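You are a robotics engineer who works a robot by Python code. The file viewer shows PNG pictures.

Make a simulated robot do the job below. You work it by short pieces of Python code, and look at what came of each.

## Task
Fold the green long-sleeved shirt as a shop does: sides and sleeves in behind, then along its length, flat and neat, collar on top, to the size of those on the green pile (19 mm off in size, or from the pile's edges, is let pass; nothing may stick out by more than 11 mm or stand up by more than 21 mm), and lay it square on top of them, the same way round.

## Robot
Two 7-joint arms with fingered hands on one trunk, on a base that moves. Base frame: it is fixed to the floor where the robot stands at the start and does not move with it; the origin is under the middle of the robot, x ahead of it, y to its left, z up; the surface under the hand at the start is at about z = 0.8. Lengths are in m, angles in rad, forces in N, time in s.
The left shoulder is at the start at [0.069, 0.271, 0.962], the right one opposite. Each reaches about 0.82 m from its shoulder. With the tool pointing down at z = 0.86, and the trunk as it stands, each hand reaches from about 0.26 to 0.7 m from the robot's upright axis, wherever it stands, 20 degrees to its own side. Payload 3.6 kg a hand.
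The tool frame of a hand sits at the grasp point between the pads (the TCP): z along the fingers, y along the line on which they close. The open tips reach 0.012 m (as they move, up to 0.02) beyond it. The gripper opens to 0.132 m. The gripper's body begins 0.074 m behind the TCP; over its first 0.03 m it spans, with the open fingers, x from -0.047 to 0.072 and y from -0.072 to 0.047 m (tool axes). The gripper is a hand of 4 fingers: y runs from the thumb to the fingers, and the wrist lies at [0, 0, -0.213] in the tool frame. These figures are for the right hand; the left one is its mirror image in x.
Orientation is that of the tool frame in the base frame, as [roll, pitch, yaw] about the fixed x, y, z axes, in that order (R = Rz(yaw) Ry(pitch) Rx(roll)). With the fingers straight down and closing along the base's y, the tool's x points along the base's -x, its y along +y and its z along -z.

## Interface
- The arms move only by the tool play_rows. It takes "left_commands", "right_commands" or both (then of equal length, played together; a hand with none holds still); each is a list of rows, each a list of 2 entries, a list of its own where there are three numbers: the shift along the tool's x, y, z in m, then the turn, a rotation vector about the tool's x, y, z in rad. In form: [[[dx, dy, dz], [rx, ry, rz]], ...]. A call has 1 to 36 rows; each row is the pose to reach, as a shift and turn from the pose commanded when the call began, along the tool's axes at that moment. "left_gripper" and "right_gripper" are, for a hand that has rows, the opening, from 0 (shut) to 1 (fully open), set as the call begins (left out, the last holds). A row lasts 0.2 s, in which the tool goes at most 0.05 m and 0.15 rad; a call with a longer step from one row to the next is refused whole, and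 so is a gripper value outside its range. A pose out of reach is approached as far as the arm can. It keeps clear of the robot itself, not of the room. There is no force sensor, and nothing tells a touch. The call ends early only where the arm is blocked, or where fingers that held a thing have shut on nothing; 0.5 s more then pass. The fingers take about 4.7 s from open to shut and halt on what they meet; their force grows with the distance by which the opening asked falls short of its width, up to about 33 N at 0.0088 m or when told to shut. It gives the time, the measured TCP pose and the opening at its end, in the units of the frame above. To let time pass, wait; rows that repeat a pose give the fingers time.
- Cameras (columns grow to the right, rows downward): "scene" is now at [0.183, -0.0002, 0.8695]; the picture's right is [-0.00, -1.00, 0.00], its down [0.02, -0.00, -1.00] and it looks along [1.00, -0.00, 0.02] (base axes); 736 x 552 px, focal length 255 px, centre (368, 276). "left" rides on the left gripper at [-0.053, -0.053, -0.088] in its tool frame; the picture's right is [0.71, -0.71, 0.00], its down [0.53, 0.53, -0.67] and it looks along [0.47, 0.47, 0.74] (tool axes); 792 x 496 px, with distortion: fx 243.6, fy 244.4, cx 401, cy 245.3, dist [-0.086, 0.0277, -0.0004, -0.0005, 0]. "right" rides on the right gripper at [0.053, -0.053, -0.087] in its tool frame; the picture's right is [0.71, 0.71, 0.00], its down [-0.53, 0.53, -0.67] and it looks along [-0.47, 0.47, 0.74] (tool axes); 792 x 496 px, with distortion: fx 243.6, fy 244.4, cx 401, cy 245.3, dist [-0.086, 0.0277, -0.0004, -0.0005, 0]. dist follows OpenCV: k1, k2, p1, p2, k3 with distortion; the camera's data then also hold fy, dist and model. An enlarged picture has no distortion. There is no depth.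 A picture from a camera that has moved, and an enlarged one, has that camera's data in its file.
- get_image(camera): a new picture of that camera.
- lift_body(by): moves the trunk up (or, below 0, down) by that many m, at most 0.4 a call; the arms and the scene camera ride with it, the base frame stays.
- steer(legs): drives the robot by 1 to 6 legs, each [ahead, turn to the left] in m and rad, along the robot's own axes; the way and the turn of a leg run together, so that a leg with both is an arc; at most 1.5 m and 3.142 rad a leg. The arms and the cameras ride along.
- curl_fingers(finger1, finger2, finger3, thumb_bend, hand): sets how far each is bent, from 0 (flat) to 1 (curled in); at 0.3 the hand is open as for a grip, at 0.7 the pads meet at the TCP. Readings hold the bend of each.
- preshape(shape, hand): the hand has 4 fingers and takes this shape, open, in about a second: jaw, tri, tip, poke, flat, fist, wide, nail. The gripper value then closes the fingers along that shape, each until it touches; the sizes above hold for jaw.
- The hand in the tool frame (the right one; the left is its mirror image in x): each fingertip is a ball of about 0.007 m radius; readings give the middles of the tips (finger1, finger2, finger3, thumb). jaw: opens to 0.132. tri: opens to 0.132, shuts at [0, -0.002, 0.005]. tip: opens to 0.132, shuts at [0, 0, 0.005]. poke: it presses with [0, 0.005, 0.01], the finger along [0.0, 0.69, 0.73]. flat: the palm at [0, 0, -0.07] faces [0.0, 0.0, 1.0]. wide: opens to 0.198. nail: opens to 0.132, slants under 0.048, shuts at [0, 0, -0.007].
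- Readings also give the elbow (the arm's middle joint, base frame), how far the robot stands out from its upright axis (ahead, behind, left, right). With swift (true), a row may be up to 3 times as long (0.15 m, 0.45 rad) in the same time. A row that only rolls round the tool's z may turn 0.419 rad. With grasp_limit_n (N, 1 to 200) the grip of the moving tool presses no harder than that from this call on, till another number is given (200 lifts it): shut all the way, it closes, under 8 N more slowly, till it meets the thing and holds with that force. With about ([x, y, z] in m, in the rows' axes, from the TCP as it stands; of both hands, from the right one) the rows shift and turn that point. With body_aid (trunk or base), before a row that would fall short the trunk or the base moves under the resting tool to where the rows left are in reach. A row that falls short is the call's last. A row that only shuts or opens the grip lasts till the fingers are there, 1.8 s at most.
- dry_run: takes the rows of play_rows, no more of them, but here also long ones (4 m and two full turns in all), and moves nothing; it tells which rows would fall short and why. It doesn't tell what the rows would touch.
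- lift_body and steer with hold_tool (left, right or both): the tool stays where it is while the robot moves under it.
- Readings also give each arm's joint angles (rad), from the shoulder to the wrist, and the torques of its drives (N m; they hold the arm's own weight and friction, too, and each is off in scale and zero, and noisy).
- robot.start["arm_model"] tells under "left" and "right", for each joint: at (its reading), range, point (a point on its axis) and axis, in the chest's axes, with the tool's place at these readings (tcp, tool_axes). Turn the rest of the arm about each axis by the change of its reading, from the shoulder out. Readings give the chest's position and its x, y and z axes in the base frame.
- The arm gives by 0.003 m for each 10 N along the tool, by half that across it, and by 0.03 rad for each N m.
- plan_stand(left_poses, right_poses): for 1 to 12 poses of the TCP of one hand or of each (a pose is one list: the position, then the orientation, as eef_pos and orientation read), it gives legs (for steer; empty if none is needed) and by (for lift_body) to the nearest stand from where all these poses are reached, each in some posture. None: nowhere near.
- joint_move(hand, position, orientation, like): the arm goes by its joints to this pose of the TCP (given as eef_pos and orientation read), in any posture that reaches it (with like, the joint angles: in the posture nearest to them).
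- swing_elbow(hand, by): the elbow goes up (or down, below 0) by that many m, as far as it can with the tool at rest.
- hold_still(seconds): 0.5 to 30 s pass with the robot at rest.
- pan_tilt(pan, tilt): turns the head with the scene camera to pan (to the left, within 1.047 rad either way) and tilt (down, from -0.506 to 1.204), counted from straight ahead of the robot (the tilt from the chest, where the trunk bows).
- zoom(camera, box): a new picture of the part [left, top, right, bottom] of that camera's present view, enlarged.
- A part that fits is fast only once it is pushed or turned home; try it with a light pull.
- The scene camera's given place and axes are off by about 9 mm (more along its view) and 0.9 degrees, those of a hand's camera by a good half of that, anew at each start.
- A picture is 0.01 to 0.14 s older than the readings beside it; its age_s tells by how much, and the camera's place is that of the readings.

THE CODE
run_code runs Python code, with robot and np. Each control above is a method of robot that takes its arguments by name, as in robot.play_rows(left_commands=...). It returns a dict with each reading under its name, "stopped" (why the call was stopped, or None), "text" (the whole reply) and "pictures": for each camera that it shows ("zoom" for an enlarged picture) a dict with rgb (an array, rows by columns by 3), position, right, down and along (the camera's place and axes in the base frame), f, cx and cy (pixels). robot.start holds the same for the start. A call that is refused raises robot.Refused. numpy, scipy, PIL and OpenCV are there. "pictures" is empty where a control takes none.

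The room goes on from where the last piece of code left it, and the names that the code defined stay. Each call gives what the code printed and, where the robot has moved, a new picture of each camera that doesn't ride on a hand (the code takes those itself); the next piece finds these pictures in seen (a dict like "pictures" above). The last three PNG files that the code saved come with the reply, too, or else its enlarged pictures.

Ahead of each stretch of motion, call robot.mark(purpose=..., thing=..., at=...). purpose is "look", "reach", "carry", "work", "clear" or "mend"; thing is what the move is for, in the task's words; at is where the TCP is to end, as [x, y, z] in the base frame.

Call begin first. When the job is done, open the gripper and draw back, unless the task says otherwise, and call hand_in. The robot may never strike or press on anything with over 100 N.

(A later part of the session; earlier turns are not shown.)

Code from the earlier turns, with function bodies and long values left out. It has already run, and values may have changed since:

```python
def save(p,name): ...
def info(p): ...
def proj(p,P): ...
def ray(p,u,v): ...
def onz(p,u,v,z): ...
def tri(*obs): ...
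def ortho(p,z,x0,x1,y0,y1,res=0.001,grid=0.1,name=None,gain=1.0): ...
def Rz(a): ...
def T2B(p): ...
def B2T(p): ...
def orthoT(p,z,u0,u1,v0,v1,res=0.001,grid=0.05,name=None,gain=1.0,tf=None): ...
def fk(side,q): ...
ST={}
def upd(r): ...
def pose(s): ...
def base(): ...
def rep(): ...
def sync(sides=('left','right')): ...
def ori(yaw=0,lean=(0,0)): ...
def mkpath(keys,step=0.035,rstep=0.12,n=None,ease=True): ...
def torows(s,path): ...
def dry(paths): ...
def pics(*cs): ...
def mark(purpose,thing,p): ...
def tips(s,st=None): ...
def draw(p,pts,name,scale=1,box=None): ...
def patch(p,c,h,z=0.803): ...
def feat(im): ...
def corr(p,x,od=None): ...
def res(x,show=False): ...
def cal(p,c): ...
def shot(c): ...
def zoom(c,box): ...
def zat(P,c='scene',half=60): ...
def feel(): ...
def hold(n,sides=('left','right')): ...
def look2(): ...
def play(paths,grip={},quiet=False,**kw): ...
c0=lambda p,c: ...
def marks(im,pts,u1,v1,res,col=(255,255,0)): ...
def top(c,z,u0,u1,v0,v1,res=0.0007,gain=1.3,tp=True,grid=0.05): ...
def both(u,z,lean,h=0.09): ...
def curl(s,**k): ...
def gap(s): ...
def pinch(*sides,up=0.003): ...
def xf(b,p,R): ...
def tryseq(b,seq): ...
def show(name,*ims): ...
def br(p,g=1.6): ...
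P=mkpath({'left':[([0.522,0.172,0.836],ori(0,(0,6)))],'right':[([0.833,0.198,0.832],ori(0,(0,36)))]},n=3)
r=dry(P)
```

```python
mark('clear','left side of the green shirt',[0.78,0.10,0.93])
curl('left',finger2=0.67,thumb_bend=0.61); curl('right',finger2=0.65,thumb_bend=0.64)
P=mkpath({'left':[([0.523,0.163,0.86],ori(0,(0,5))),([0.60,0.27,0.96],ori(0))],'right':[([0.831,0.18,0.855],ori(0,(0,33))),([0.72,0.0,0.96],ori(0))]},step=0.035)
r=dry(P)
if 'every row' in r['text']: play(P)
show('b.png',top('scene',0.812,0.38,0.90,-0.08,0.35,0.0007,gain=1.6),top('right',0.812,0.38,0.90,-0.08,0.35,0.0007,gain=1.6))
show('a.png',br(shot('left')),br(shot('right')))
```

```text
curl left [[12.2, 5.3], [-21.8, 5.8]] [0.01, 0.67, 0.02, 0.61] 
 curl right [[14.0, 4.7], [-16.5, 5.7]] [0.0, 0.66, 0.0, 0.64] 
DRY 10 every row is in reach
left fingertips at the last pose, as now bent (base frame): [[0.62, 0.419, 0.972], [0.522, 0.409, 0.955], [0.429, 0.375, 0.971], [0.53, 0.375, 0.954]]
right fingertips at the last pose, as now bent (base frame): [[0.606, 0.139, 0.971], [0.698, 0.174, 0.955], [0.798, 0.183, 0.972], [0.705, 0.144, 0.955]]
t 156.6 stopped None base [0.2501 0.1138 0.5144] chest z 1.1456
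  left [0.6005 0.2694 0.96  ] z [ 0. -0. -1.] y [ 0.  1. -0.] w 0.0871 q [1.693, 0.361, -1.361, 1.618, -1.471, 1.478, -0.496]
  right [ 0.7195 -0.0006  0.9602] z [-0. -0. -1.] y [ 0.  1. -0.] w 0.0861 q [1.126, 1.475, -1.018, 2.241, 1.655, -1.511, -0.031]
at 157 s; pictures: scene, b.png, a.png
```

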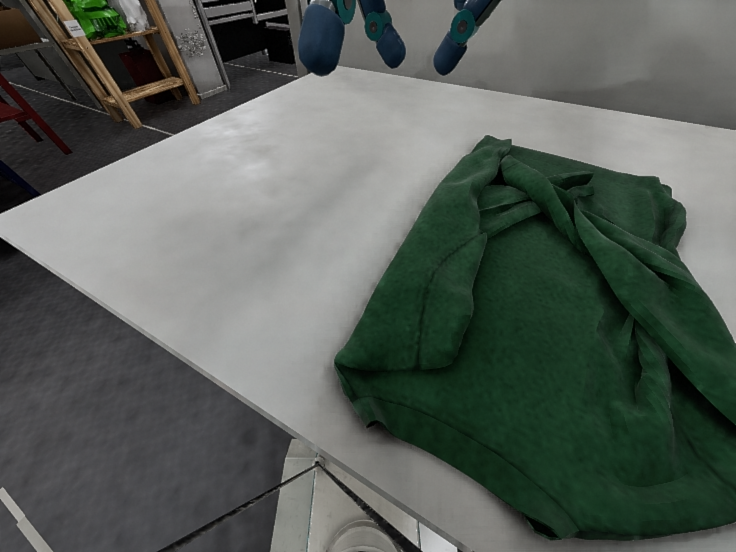

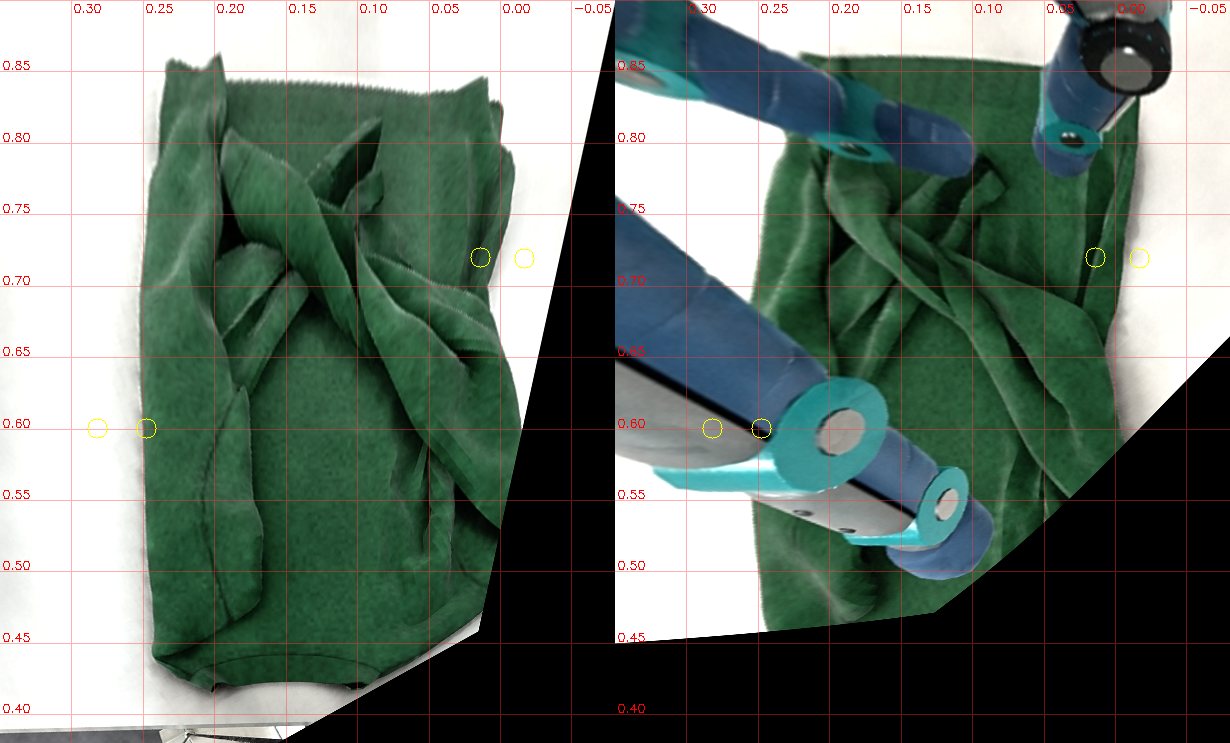

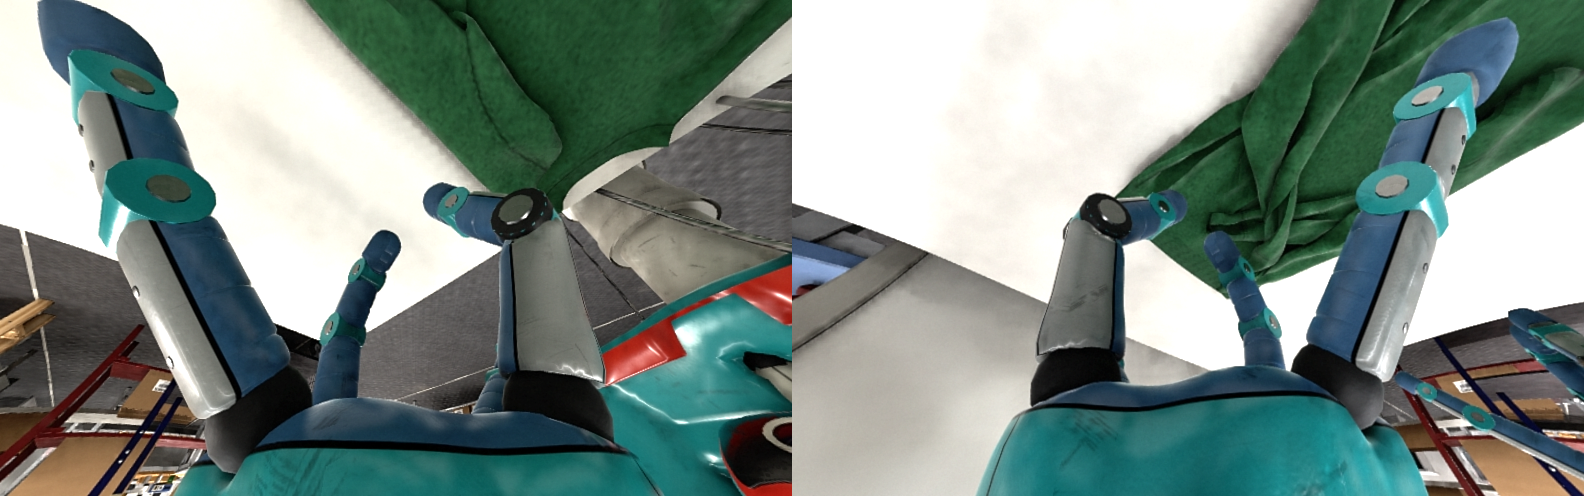

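```python
mark('reach','right side of the green shirt',[0.555,-0.005,0.865])
r=upd(robot.steer(legs=[[0.0,float(np.radians(-29)-base()[2])]])); print([l for l in r['text'].split('\n') if ':' not in l[:32]]); sync(); rep()
sR=shot('scene')
show('b.png',top(sR,0.812,0.38,0.90,-0.08,0.35,0.0007,gain=1.6))
P=mkpath({'left':[([0.80,0.01,0.90],ori(0)),([0.83,0.015,0.86],ori(0))],'right':[([0.53,-0.04,0.91],ori(0)),([0.555,-0.005,0.87],ori(0))]},step=0.04)
r=dry(P)
```

```text
[]
t 160.0 stopped None base [ 0.2695  0.1505 -0.5256] chest z 1.1465
  left [ 0.5818 -0.0717  0.9601] z [-0. -0. -1.] y [ 0.86  0.51 -0.  ] w 0.0871 q [1.693, 0.356, -1.363, 1.613, -1.471, 1.478, -0.496]
  right [ 0.4091 -0.312   0.9604] z [-0. -0. -1.] y [ 0.86  0.51 -0.  ] w 0.0861 q [1.141, 1.484, -1.04, 2.239, 1.658, -1.499, -0.038]
DRY 12 every row is in reach
left fingertips at the last pose, as now bent (base frame): [[0.902, 0.222, 0.872], [0.803, 0.212, 0.855], [0.711, 0.178, 0.871], [0.811, 0.178, 0.854]]
right fingertips at the last pose, as now bent (base frame): [[0.447, 0.097, 0.881], [0.54, 0.132, 0.865], [0.639, 0.141, 0.882], [0.546, 0.102, 0.865]]
at 160 s; pictures: scene, b.png
```

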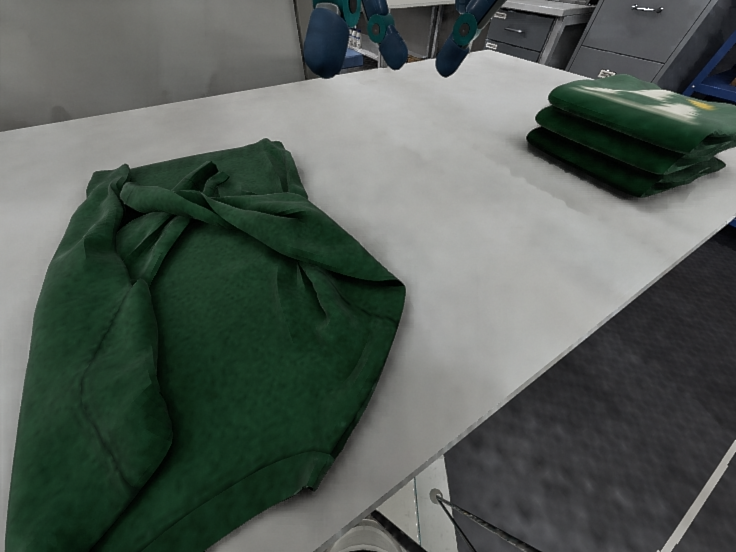

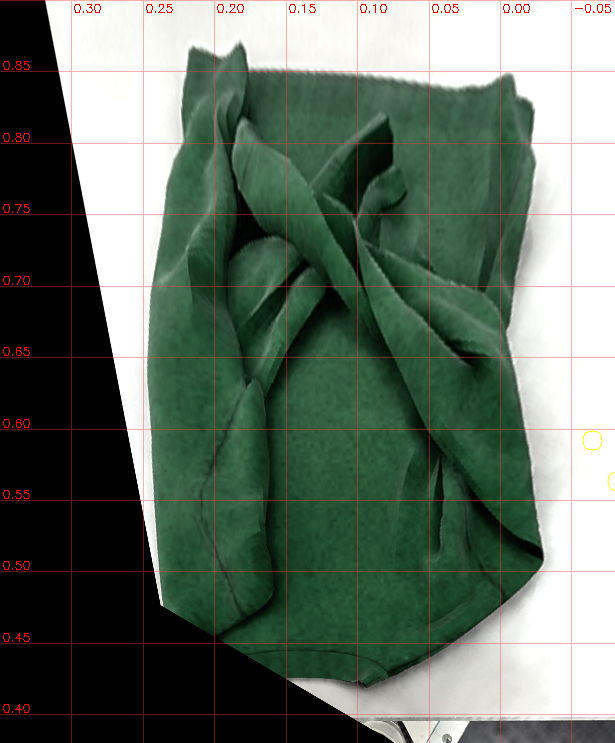

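```python
P=mkpath({'left':[([0.80,0.005,0.90],ori(0)),([0.83,0.005,0.86],ori(0))],'right':[([0.53,-0.04,0.91],ori(0)),([0.555,-0.005,0.87],ori(0))]},step=0.04)
play(P)
curl('left',finger2=0.69,thumb_bend=0.55); curl('right',finger2=0.69,thumb_bend=0.545)
show('b.png',top('left',0.806,0.68,0.92,-0.08,0.16,0.0004,gain=1.6),top('right',0.812,0.44,0.68,-0.08,0.16,0.0004,gain=1.6))
show('a.png',br(shot('left')),br(shot('right')))
show('c.png',br(zat([0.82,0.0,0.81],half=55)),br(zat([0.82,0.0,0.81],'left',half=130)))
```

```text
t 163.2 stopped None base [ 0.2695  0.1504 -0.5246] chest z 1.1464
  left [0.8308 0.0048 0.8595] z [-0. -0. -1.] y [ 0.  1. -0.] w 0.0871 q [1.44, 0.592, -1.456, 1.162, -1.541, 1.344, -0.195]
  right [ 0.5559 -0.0044  0.8697] z [-0.  0. -1.] y [-0.  1.  0.] w 0.0861 q [1.368, 0.339, -1.332, 1.848, 1.349, -1.555, -0.34]
 curl left [[8.1, 5.1], [-31.3, 7.0]] [0.0, 0.69, 0.02, 0.55] 
 curl right [[9.0, 5.0], [-33.4, 4.9]] [0.0, 0.69, 0.0, 0.54]
at 165 s; pictures: scene, b.png, a.png, c.png
```

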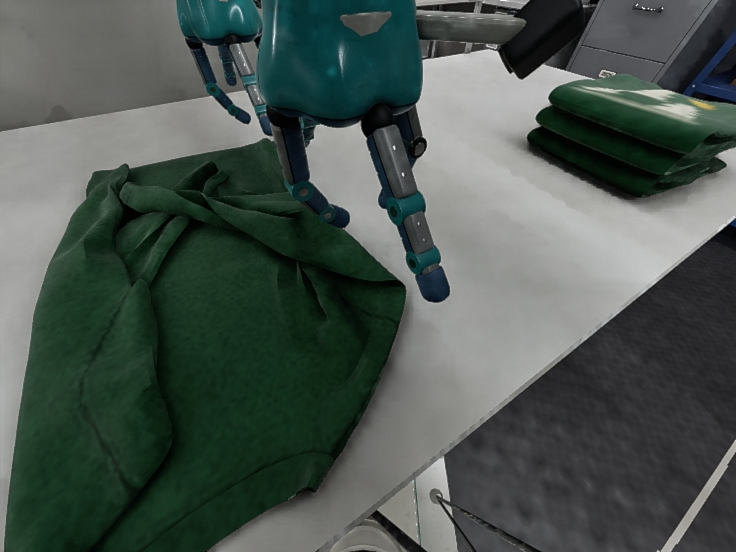

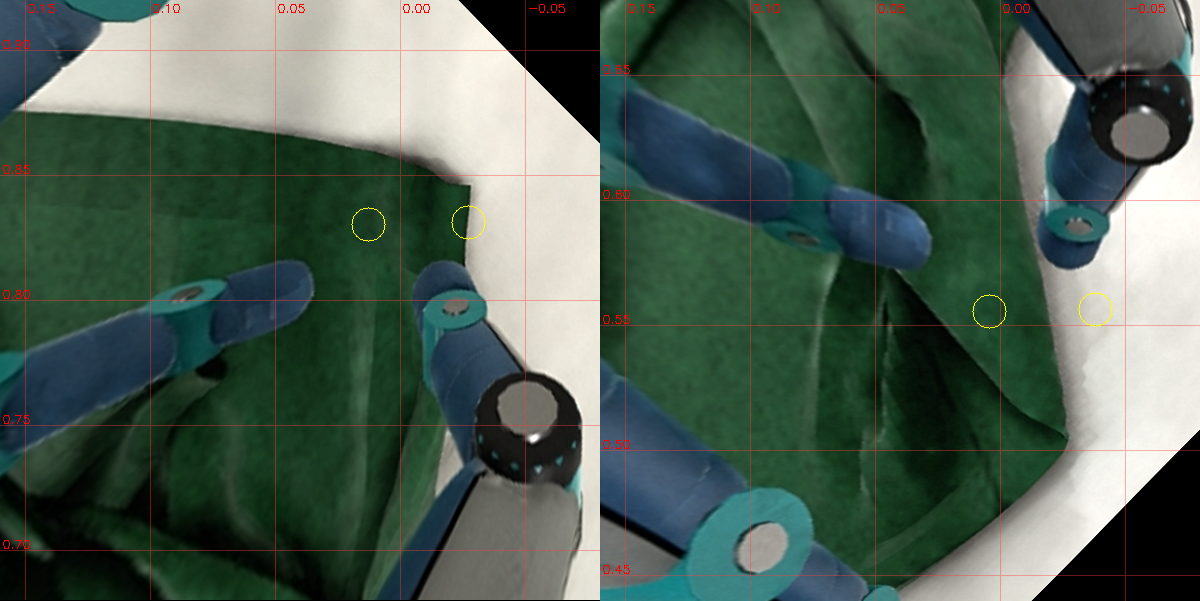

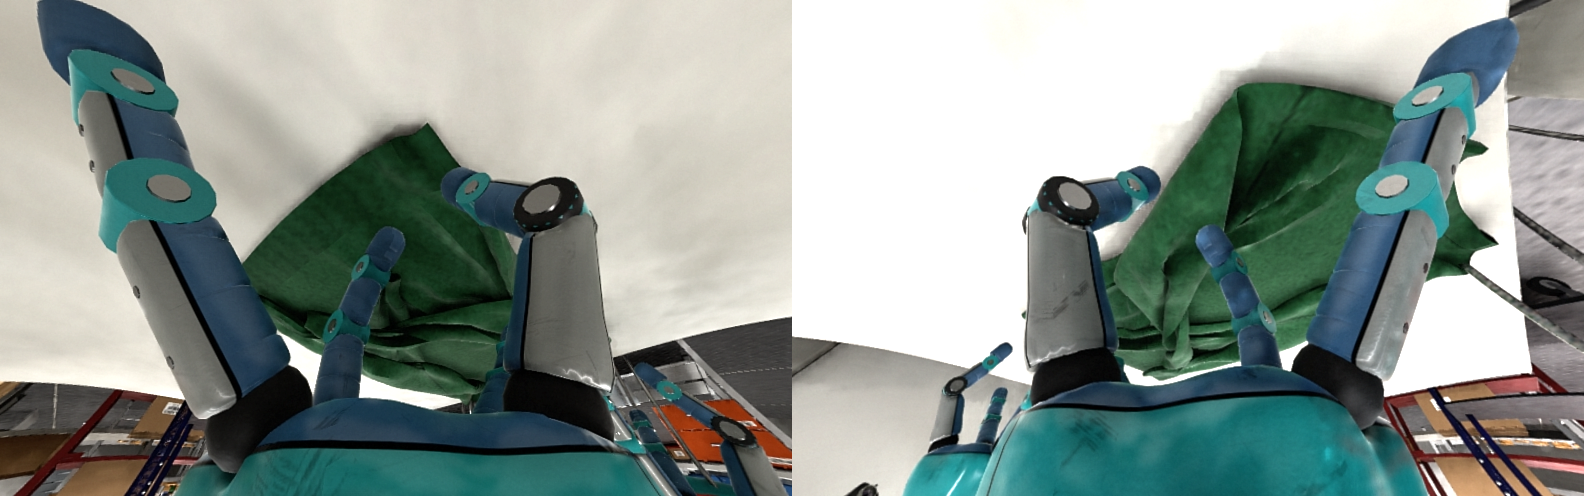

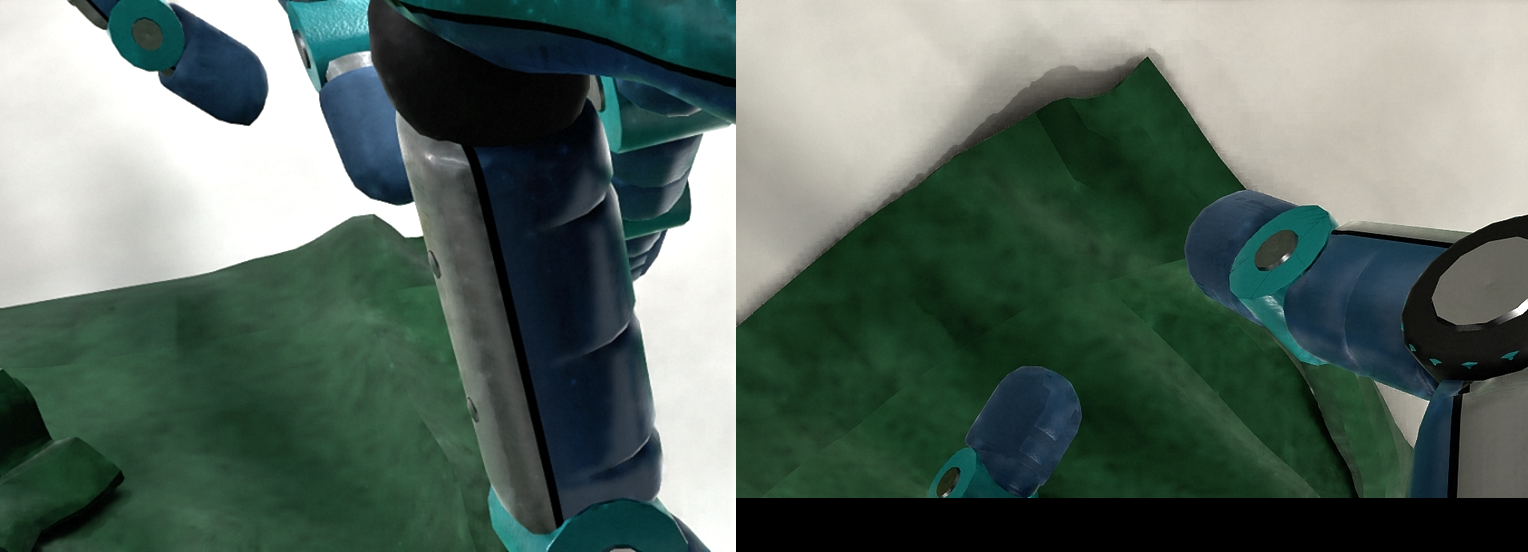

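```python
P=mkpath({'left':[([0.828,-0.005,0.812],ori(0))],'right':[([0.551,-0.003,0.811],ori(0))]},n=4); play(P,quiet=True); feel()
for s in('left','right'): curl(s,thumb_bend=0.8)
print(gap('left'),gap('right')); feel()
show('b.png',br(shot('left')),br(shot('right')))
if max(gap('left'),gap('right'))<0.0175:
    mark('work','right side of the green shirt',[0.55,0.125,0.835])
    P=mkpath({'left':[([0.829,0.0,0.836],ori(0,(0,-8)))],'right':[([0.550,0.003,0.838],ori(0))]},n=3); play(P,quiet=True)
show('a.png',br(shot('left')),br(shot('right')))
```

```text
left cmd [ 0.828 -0.005  0.812] err [ 1.  -0.6  3.3] tips [[7.1, 3.6], [-31.8, 6.0]] w 0.0898 tq [13.63, 3.68, 4.04, 0.31]
  right cmd [ 0.551 -0.003  0.811] err [1.2 0.9 2. ] tips [[6.0, 3.5], [-33.4, 4.9]] w 0.0901 tq [13.55, 2.07, 2.76, 0.52]
 curl left [[11.7, 6.0], [-0.9, 0.2]] [0.0, 0.67, 0.02, 0.74] 
 curl right [[9.0, 3.7], [-4.8, 2.0]] [0.0, 0.69, 0.0, 0.68] 
0.012841339493993607 0.013904675472660265
  left cmd [ 0.828 -0.005  0.812] err [ 0.1 -2.5  5.1] tips [[11.7, 6.0], [0.2, 0.3]] w 0.0838 tq [11.21, 4.01, 2.45, -0.16]
  right cmd [ 0.551 -0.003  0.811] err [ 0.8 -0.3  2.5] tips [[9.0, 3.7], [-4.8, 2.0]] w 0.0842 tq [13.8, 1.64, 2.87, 0.5]
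at 170 s; pictures: scene, b.png, a.png
```

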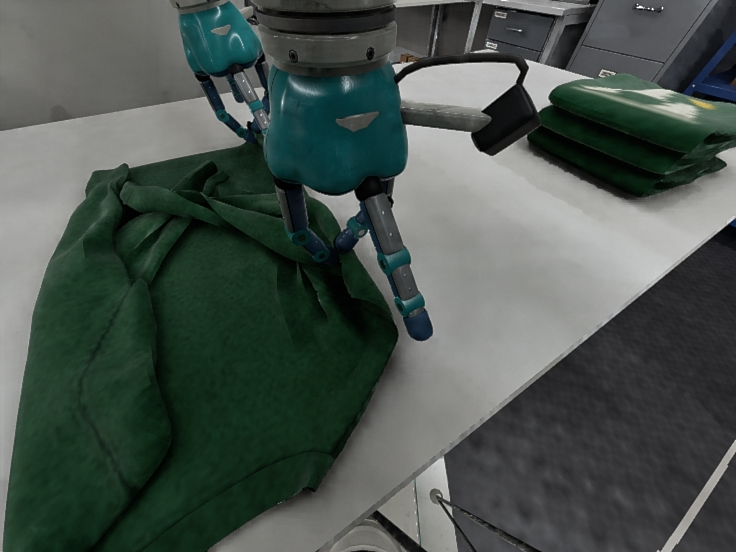

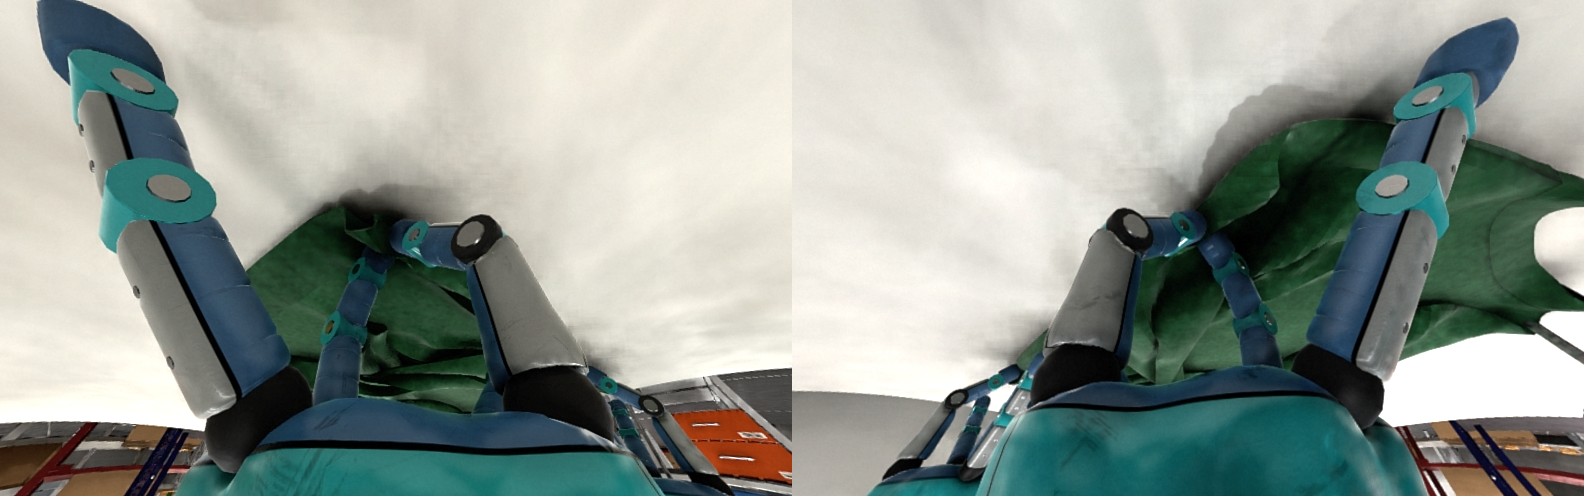

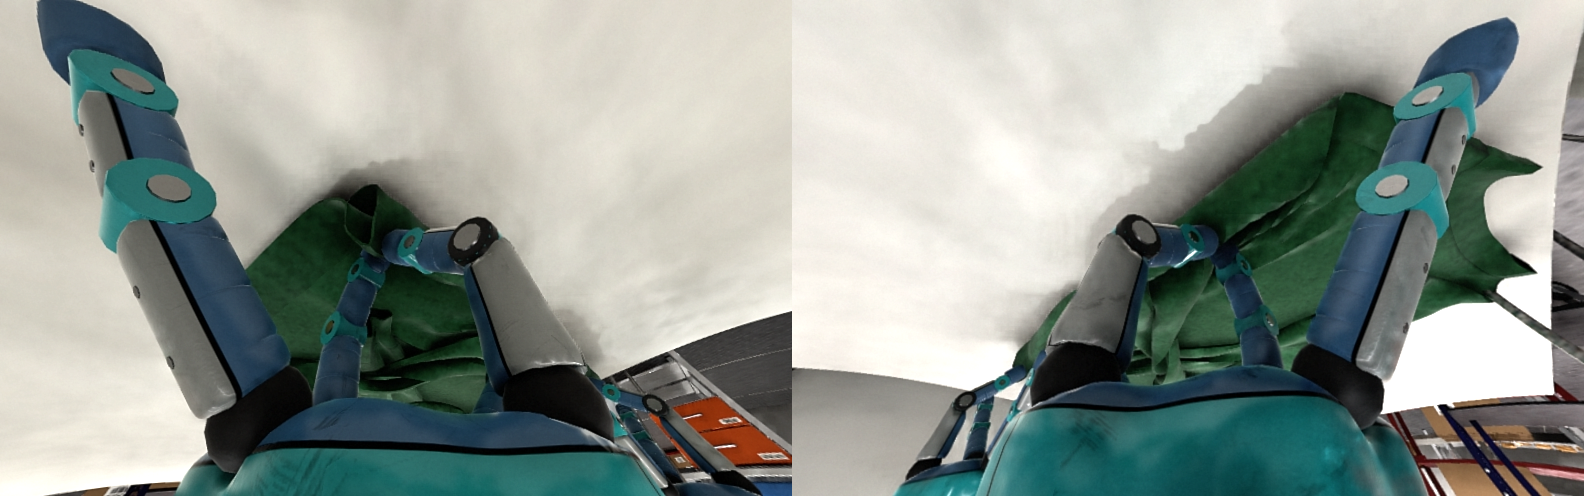

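```python
print(ST['right_fingertips'],ST['left_fingertips'])
show('b.png',br(zat(pose('right')[0],half=90),2),br(zat(pose('right')[0]-[0,0,0.01],'right',half=120),2))
show('a.png',br(zat(pose('left')[0],half=60),2),br(zat(pose('left')[0]-[0,0,0.01],'left',half=100),2))
```

```text
[[0.0981, 0.0001, -0.0113], [0.0001, 0.0142, 0.0071], [-0.0994, -0.0002, -0.0123], [0.0003, 0.0033, -0.0021]] [[-0.0977, 0.0004, -0.0118], [0.0004, 0.0141, 0.0072], [0.0987, 0.0003, -0.0115], [-0.0002, 0.0056, -0.0032]]
at 170 s; pictures: b.png, a.png
```

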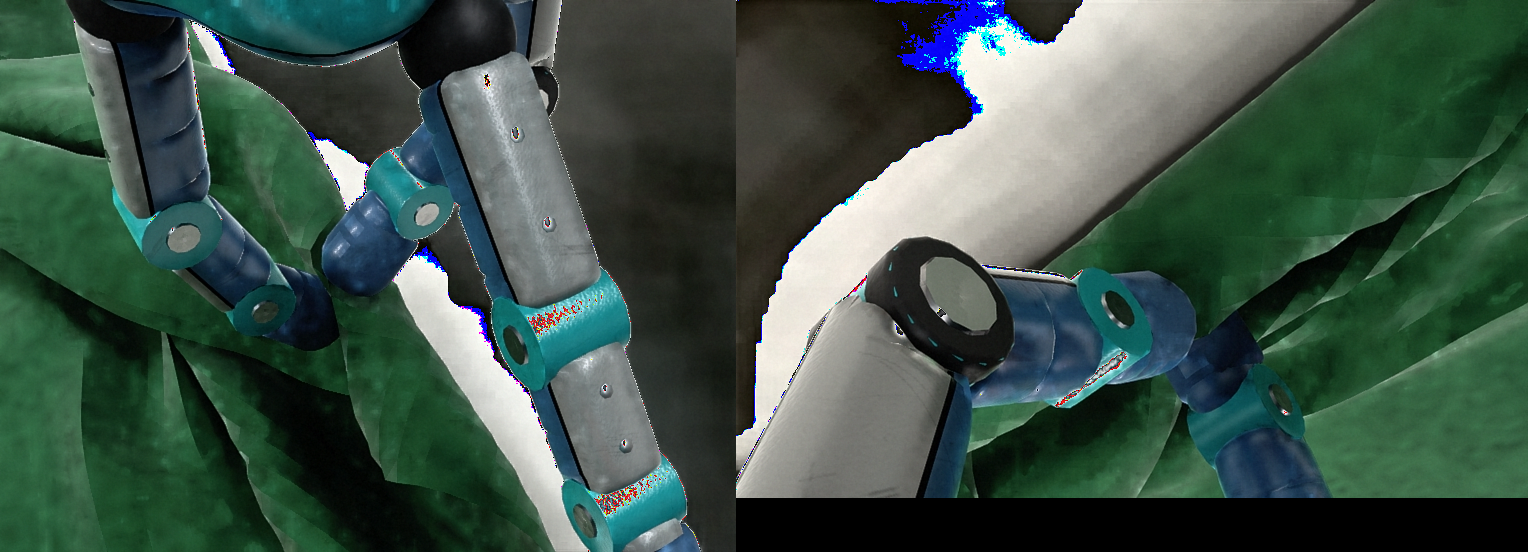

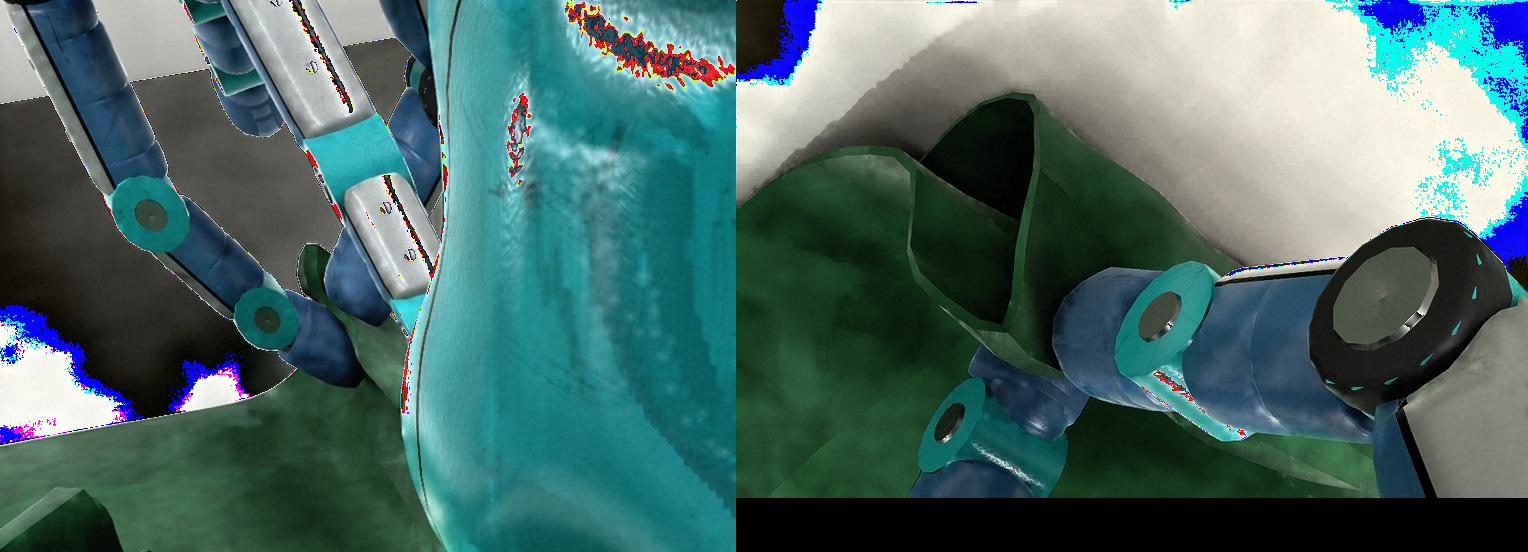

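```python
def br(p,g=1.6): return np.clip(p['rgb'].astype(float)*g,0,255).astype(np.uint8)
P=mkpath({'right':[([0.548,0.02,0.866],ori(0)),([0.546,0.065,0.872],ori(0,(0,-2))),([0.544,0.112,0.842],ori(0,(0,-5)))],'left':[([0.831,0.018,0.856],ori(0,(0,-18))),([0.833,0.052,0.860],ori(0,(0,-28))),([0.834,0.090,0.838],ori(0,(0,-34)))]},step=0.014)
r=dry(P)
if 'every row' in r['text']: play(P)
print(gap('left'),gap('right'))
show('a.png',br(shot('left')),br(shot('right')))
show('b.png',top('left',0.812,0.40,0.90,-0.05,0.27,0.0007,gain=1.6),top('right',0.812,0.40,0.90,-0.05,0.27,0.0007,gain=1.6),top('scene',0.812,0.40,0.90,-0.05,0.27,0.0007,gain=1.6))
```

```text
DRY 12 every row is in reach
left fingertips at the last pose, as now bent (base frame): [[0.887, 0.302, 0.848], [0.792, 0.281, 0.824], [0.696, 0.258, 0.847], [0.792, 0.28, 0.838]]
right fingertips at the last pose, as now bent (base frame): [[0.41, 0.209, 0.853], [0.503, 0.243, 0.833], [0.602, 0.254, 0.854], [0.505, 0.234, 0.843]]
t 172.9 stopped None base [ 0.2695  0.1505 -0.5256] chest z 1.1459
  left [0.8347 0.0895 0.8378] z [ 0.   -0.56 -0.83] y [ 0.    0.83 -0.56] w 0.0838 q [1.033, 1.115, -1.264, 1.693, -1.552, 0.71, -0.354]
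  right [0.5443 0.1121 0.8418] z [-0.   -0.09 -1.  ] y [ 0.    1.   -0.09] w 0.0838 q [1.44, -0.058, -1.421, 1.602, 1.307, -1.587, -0.162]
0.013445073447177594 0.01499866660740214
at 173 s; pictures: scene, a.png, b.png
```

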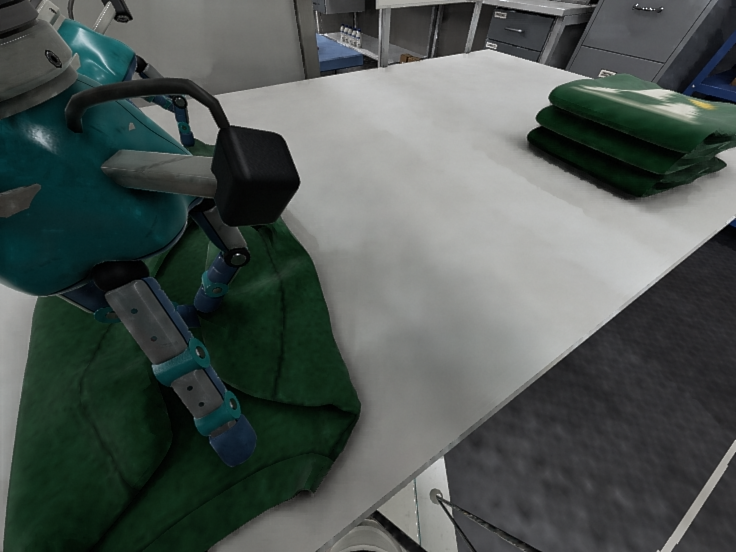

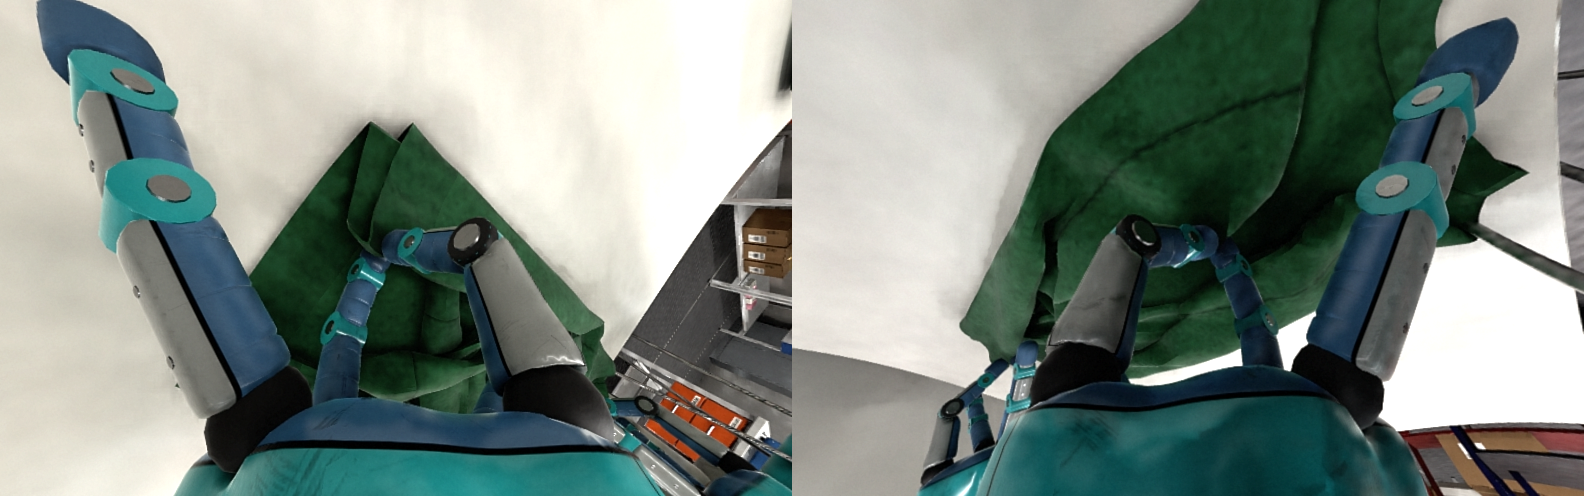

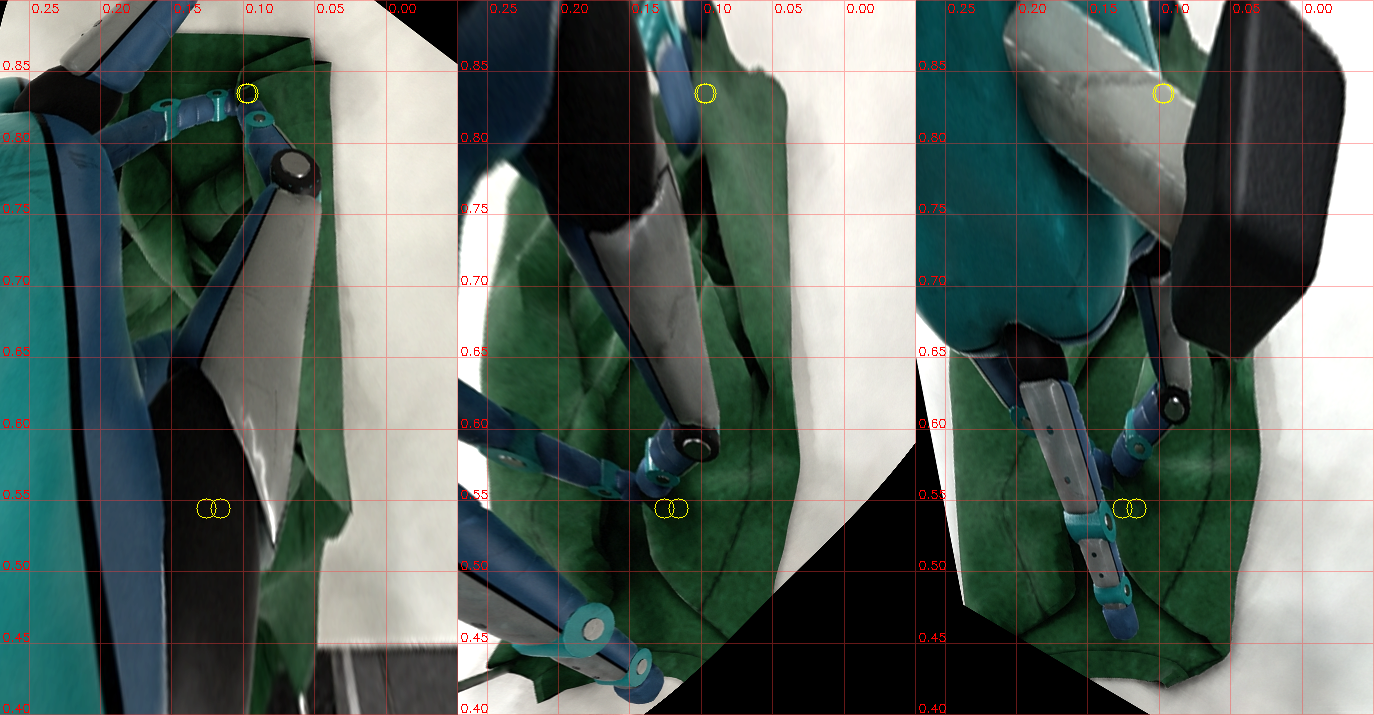

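```python
P=mkpath({'right':[([0.550,0.146,0.838],ori(0,(0,-3)))],'left':[([0.837,0.102,0.834],ori(0,(0,-34)))]},n=4)
r=dry(P)
if 'every row' in r['text']: play(P)
show('a.png',br(shot('left')),br(shot('right')))
show('b.png',top('left',0.812,0.40,0.90,-0.05,0.27,0.0007,gain=1.6),top('right',0.812,0.40,0.90,-0.05,0.27,0.0007,gain=1.6),top('scene',0.812,0.40,0.90,-0.05,0.27,0.0007,gain=1.6))
```

```text
DRY 4 right hand would fall short: row 3, 4 (row 3: the arm would meet the robot's body; short by 0.01 m and 0.017 rad; the last pose is in reach with the trunk moved by -0.25 m; with body_aid the robot looks for a place from which the rows are in reach)
left fingertips at the last pose, as now bent (base frame): [[0.888, 0.315, 0.844], [0.792, 0.294, 0.82], [0.697, 0.27, 0.843], [0.792, 0.292, 0.834]]
right fingertips at the last pose, as now bent (base frame): [[0.408, 0.244, 0.849], [0.501, 0.278, 0.83], [0.6, 0.288, 0.85], [0.503, 0.269, 0.84]]
at 173 s; pictures: scene, a.png, b.png
```

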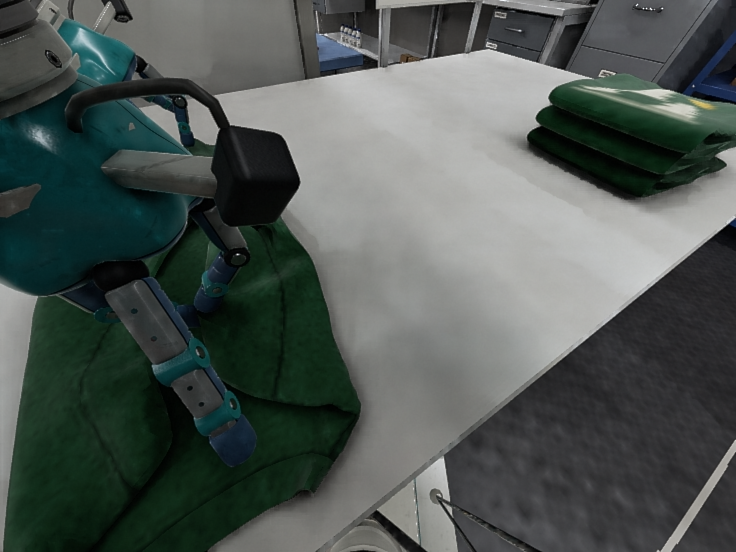

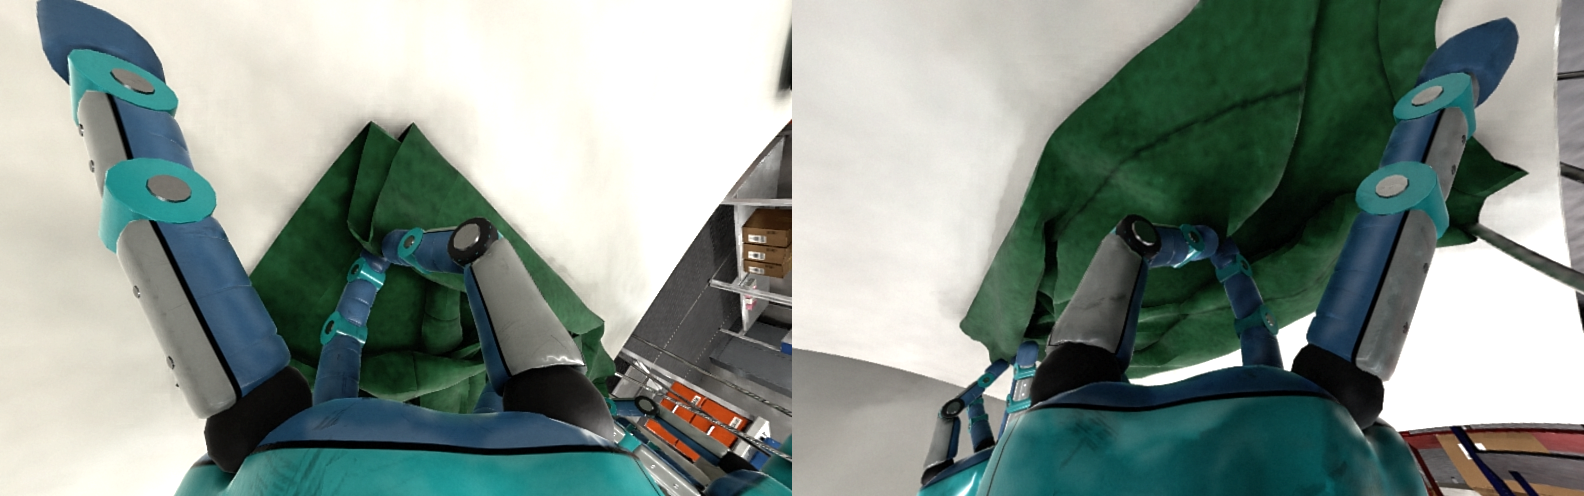

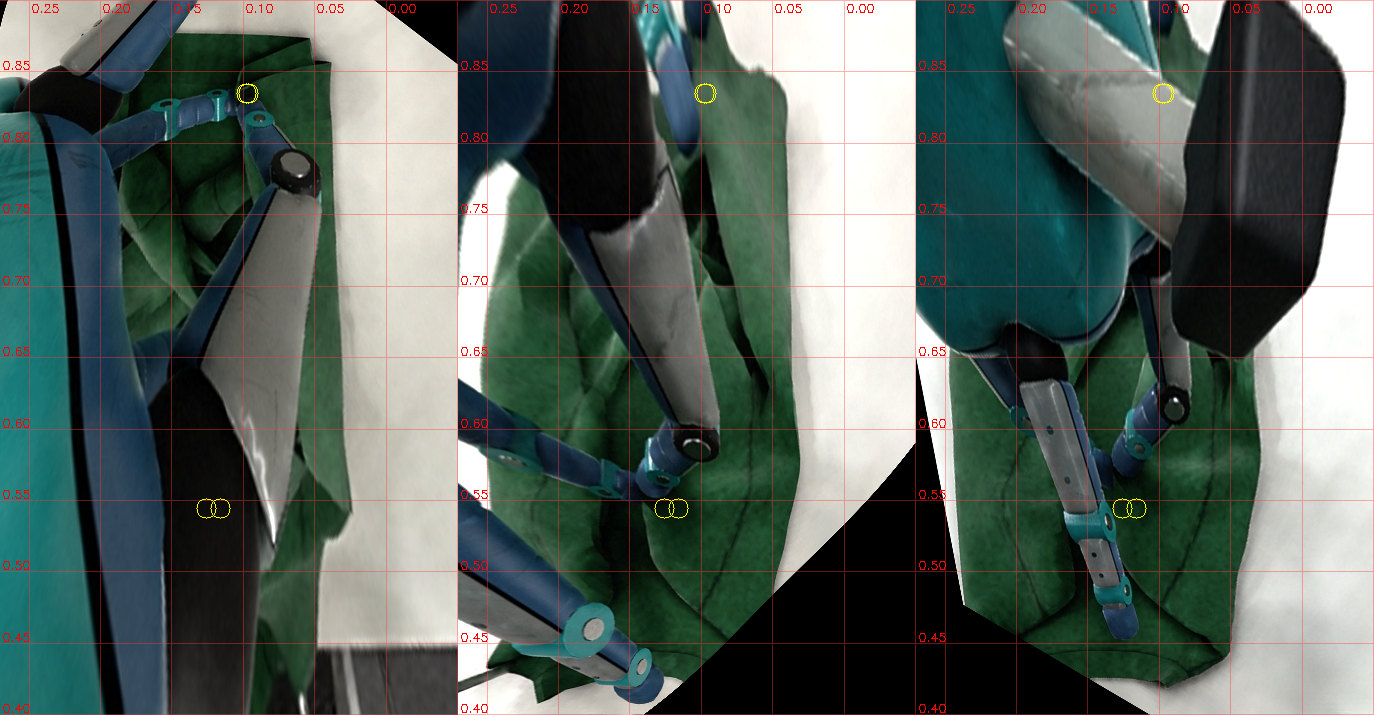

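```python
for ln in [(0,5),(-4,9),(-6,14)]:
    P=mkpath({'right':[([0.550,0.146,0.840],ori(0,ln))],'left':[([0.837,0.102,0.834],ori(0,(0,-34)))]},n=4)
    r=dry(P)
    if 'every row' in r['text']: play(P); break
show('a.png',br(shot('left')),br(shot('right')))
show('b.png',top('left',0.812,0.40,0.90,-0.05,0.27,0.0007,gain=1.6),top('right',0.812,0.40,0.90,-0.05,0.27,0.0007,gain=1.6),top('scene',0.812,0.40,0.90,-0.05,0.27,0.0007,gain=1.6))
```

```text
DRY 4 every row is in reach
left fingertips at the last pose, as now bent (base frame): [[0.888, 0.315, 0.844], [0.792, 0.294, 0.82], [0.697, 0.27, 0.843], [0.792, 0.292, 0.834]]
right fingertips at the last pose, as now bent (base frame): [[0.409, 0.242, 0.851], [0.501, 0.279, 0.834], [0.601, 0.286, 0.852], [0.503, 0.268, 0.843]]
t 174.2 stopped None base [ 0.2695  0.1505 -0.5256] chest z 1.1469
  left [0.8377 0.1015 0.8338] z [ 0.   -0.56 -0.83] y [ 0.    0.83 -0.56] w 0.0838 q [1.023, 1.14, -1.278, 1.693, -1.522, 0.689, -0.396]
  right [0.5505 0.1454 0.8404] z [ 0.    0.09 -1.  ] y [0.   1.   0.09] w 0.0838 q [1.379, -0.063, -1.382, 1.588, 1.279, -1.468, -0.199]
at 174 s; pictures: scene, a.png, b.png
```

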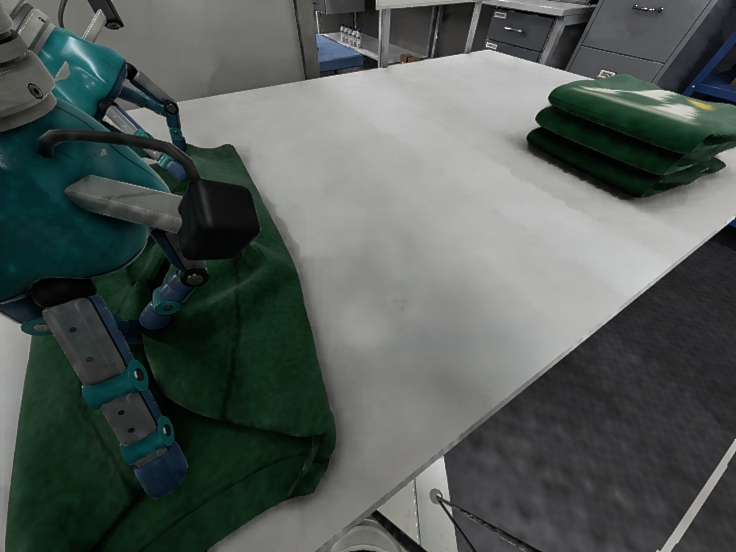

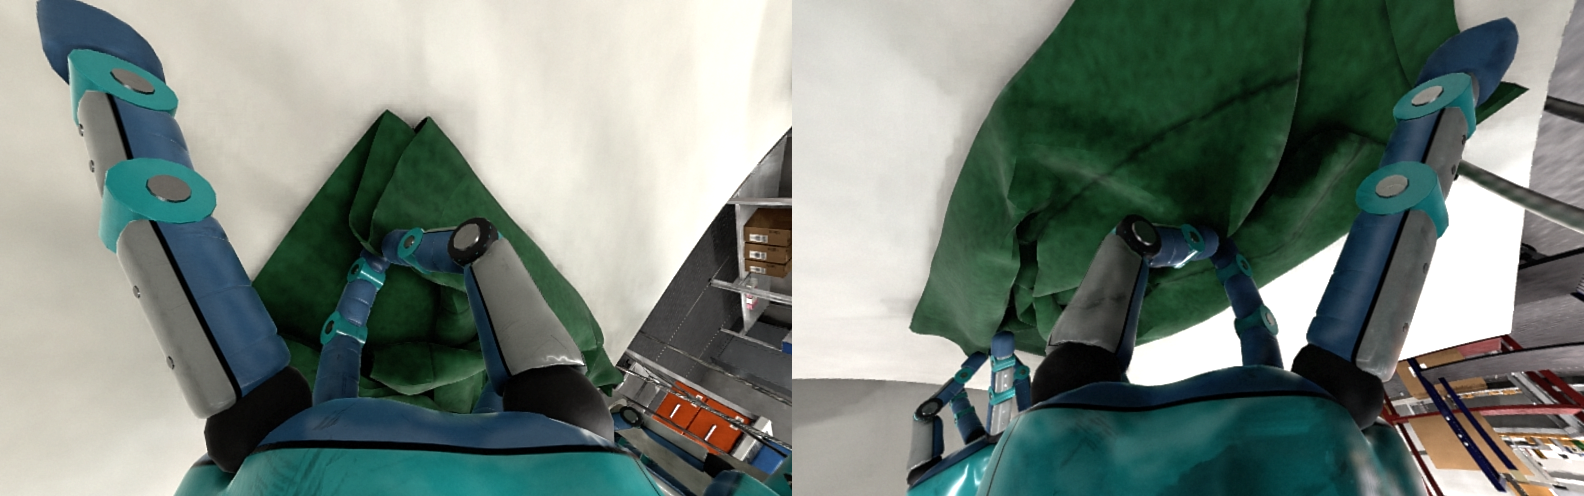

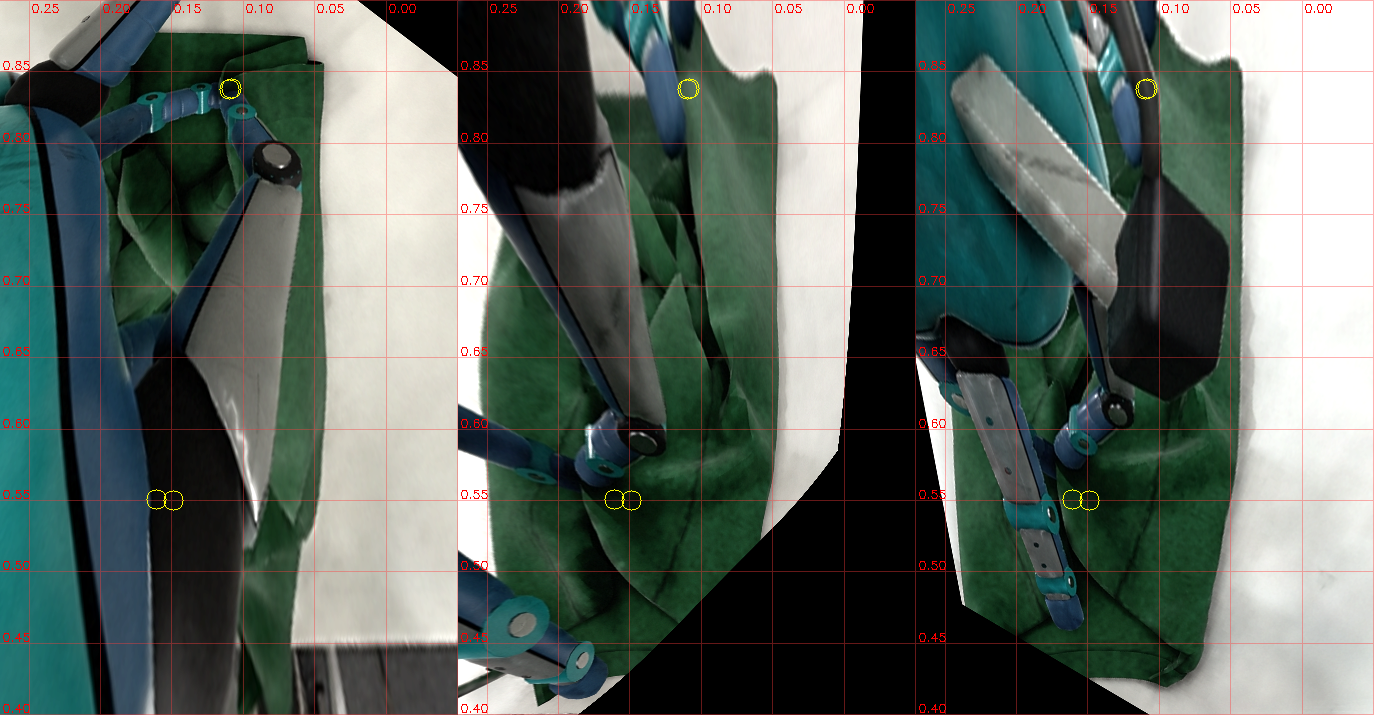

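```python
mark('clear','right side of the green shirt',[0.58,0.0,0.97])
curl('left',finger2=0.63,thumb_bend=0.66); curl('right',finger2=0.61,thumb_bend=0.67)
P=mkpath({'right':[([0.550,0.150,0.868],ori(0,(0,6))),([0.58,-0.10,0.98],ori(15))],'left':[([0.836,0.12,0.86],ori(0,(0,-31))),([0.72,0.16,0.98],ori(15))]},step=0.035)
r=dry(P)
if 'every row' in r['text']: play(P)
sC=shot('scene'); rC=shot('right'); lC=shot('left')
show('b.png',top(sC,0.812,0.38,0.90,-0.02,0.30,0.0007,gain=1.6),top(rC,0.812,0.38,0.90,-0.02,0.30,0.0007,gain=1.6),top(lC,0.812,0.38,0.90,-0.02,0.30,0.0007,gain=1.6))
show('a.png',br(lC),br(rC))
zC=zat([0.72,0.14,0.82],half=120); show('c.png',br(zC))
```

```text
curl left [[18.1, 4.7], [-13.5, 4.9]] [0.0, 0.63, 0.02, 0.66] 
 curl right [[21.0, 5.0], [-13.1, 4.6]] [0.0, 0.61, 0.0, 0.67] 
DRY 11 every row is in reach
left fingertips at the last pose, as now bent (base frame): [[0.753, 0.362, 0.992], [0.658, 0.332, 0.975], [0.58, 0.271, 0.991], [0.672, 0.305, 0.975]]
right fingertips at the last pose, as now bent (base frame): [[0.502, -0.014, 0.991], [0.578, 0.05, 0.975], [0.676, 0.078, 0.992], [0.594, 0.021, 0.975]]
t 179.0 stopped None base [ 0.2695  0.1505 -0.5256] chest z 1.1465
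  left [0.7201 0.1597 0.9797] z [ 0. -0. -1.] y [-0.26  0.97 -0.  ] w 0.0855 q [1.51, 1.203, -1.321, 2.135, -1.429, 1.466, 0.461]
  right [ 0.58   -0.1009  0.9801] z [-0.  0. -1.] y [-0.26  0.97  0.01] w 0.0851 q [1.438, 0.578, -1.08, 1.831, 1.552, -1.738, -0.84]
at 179 s; pictures: scene, b.png, a.png, c.png
```

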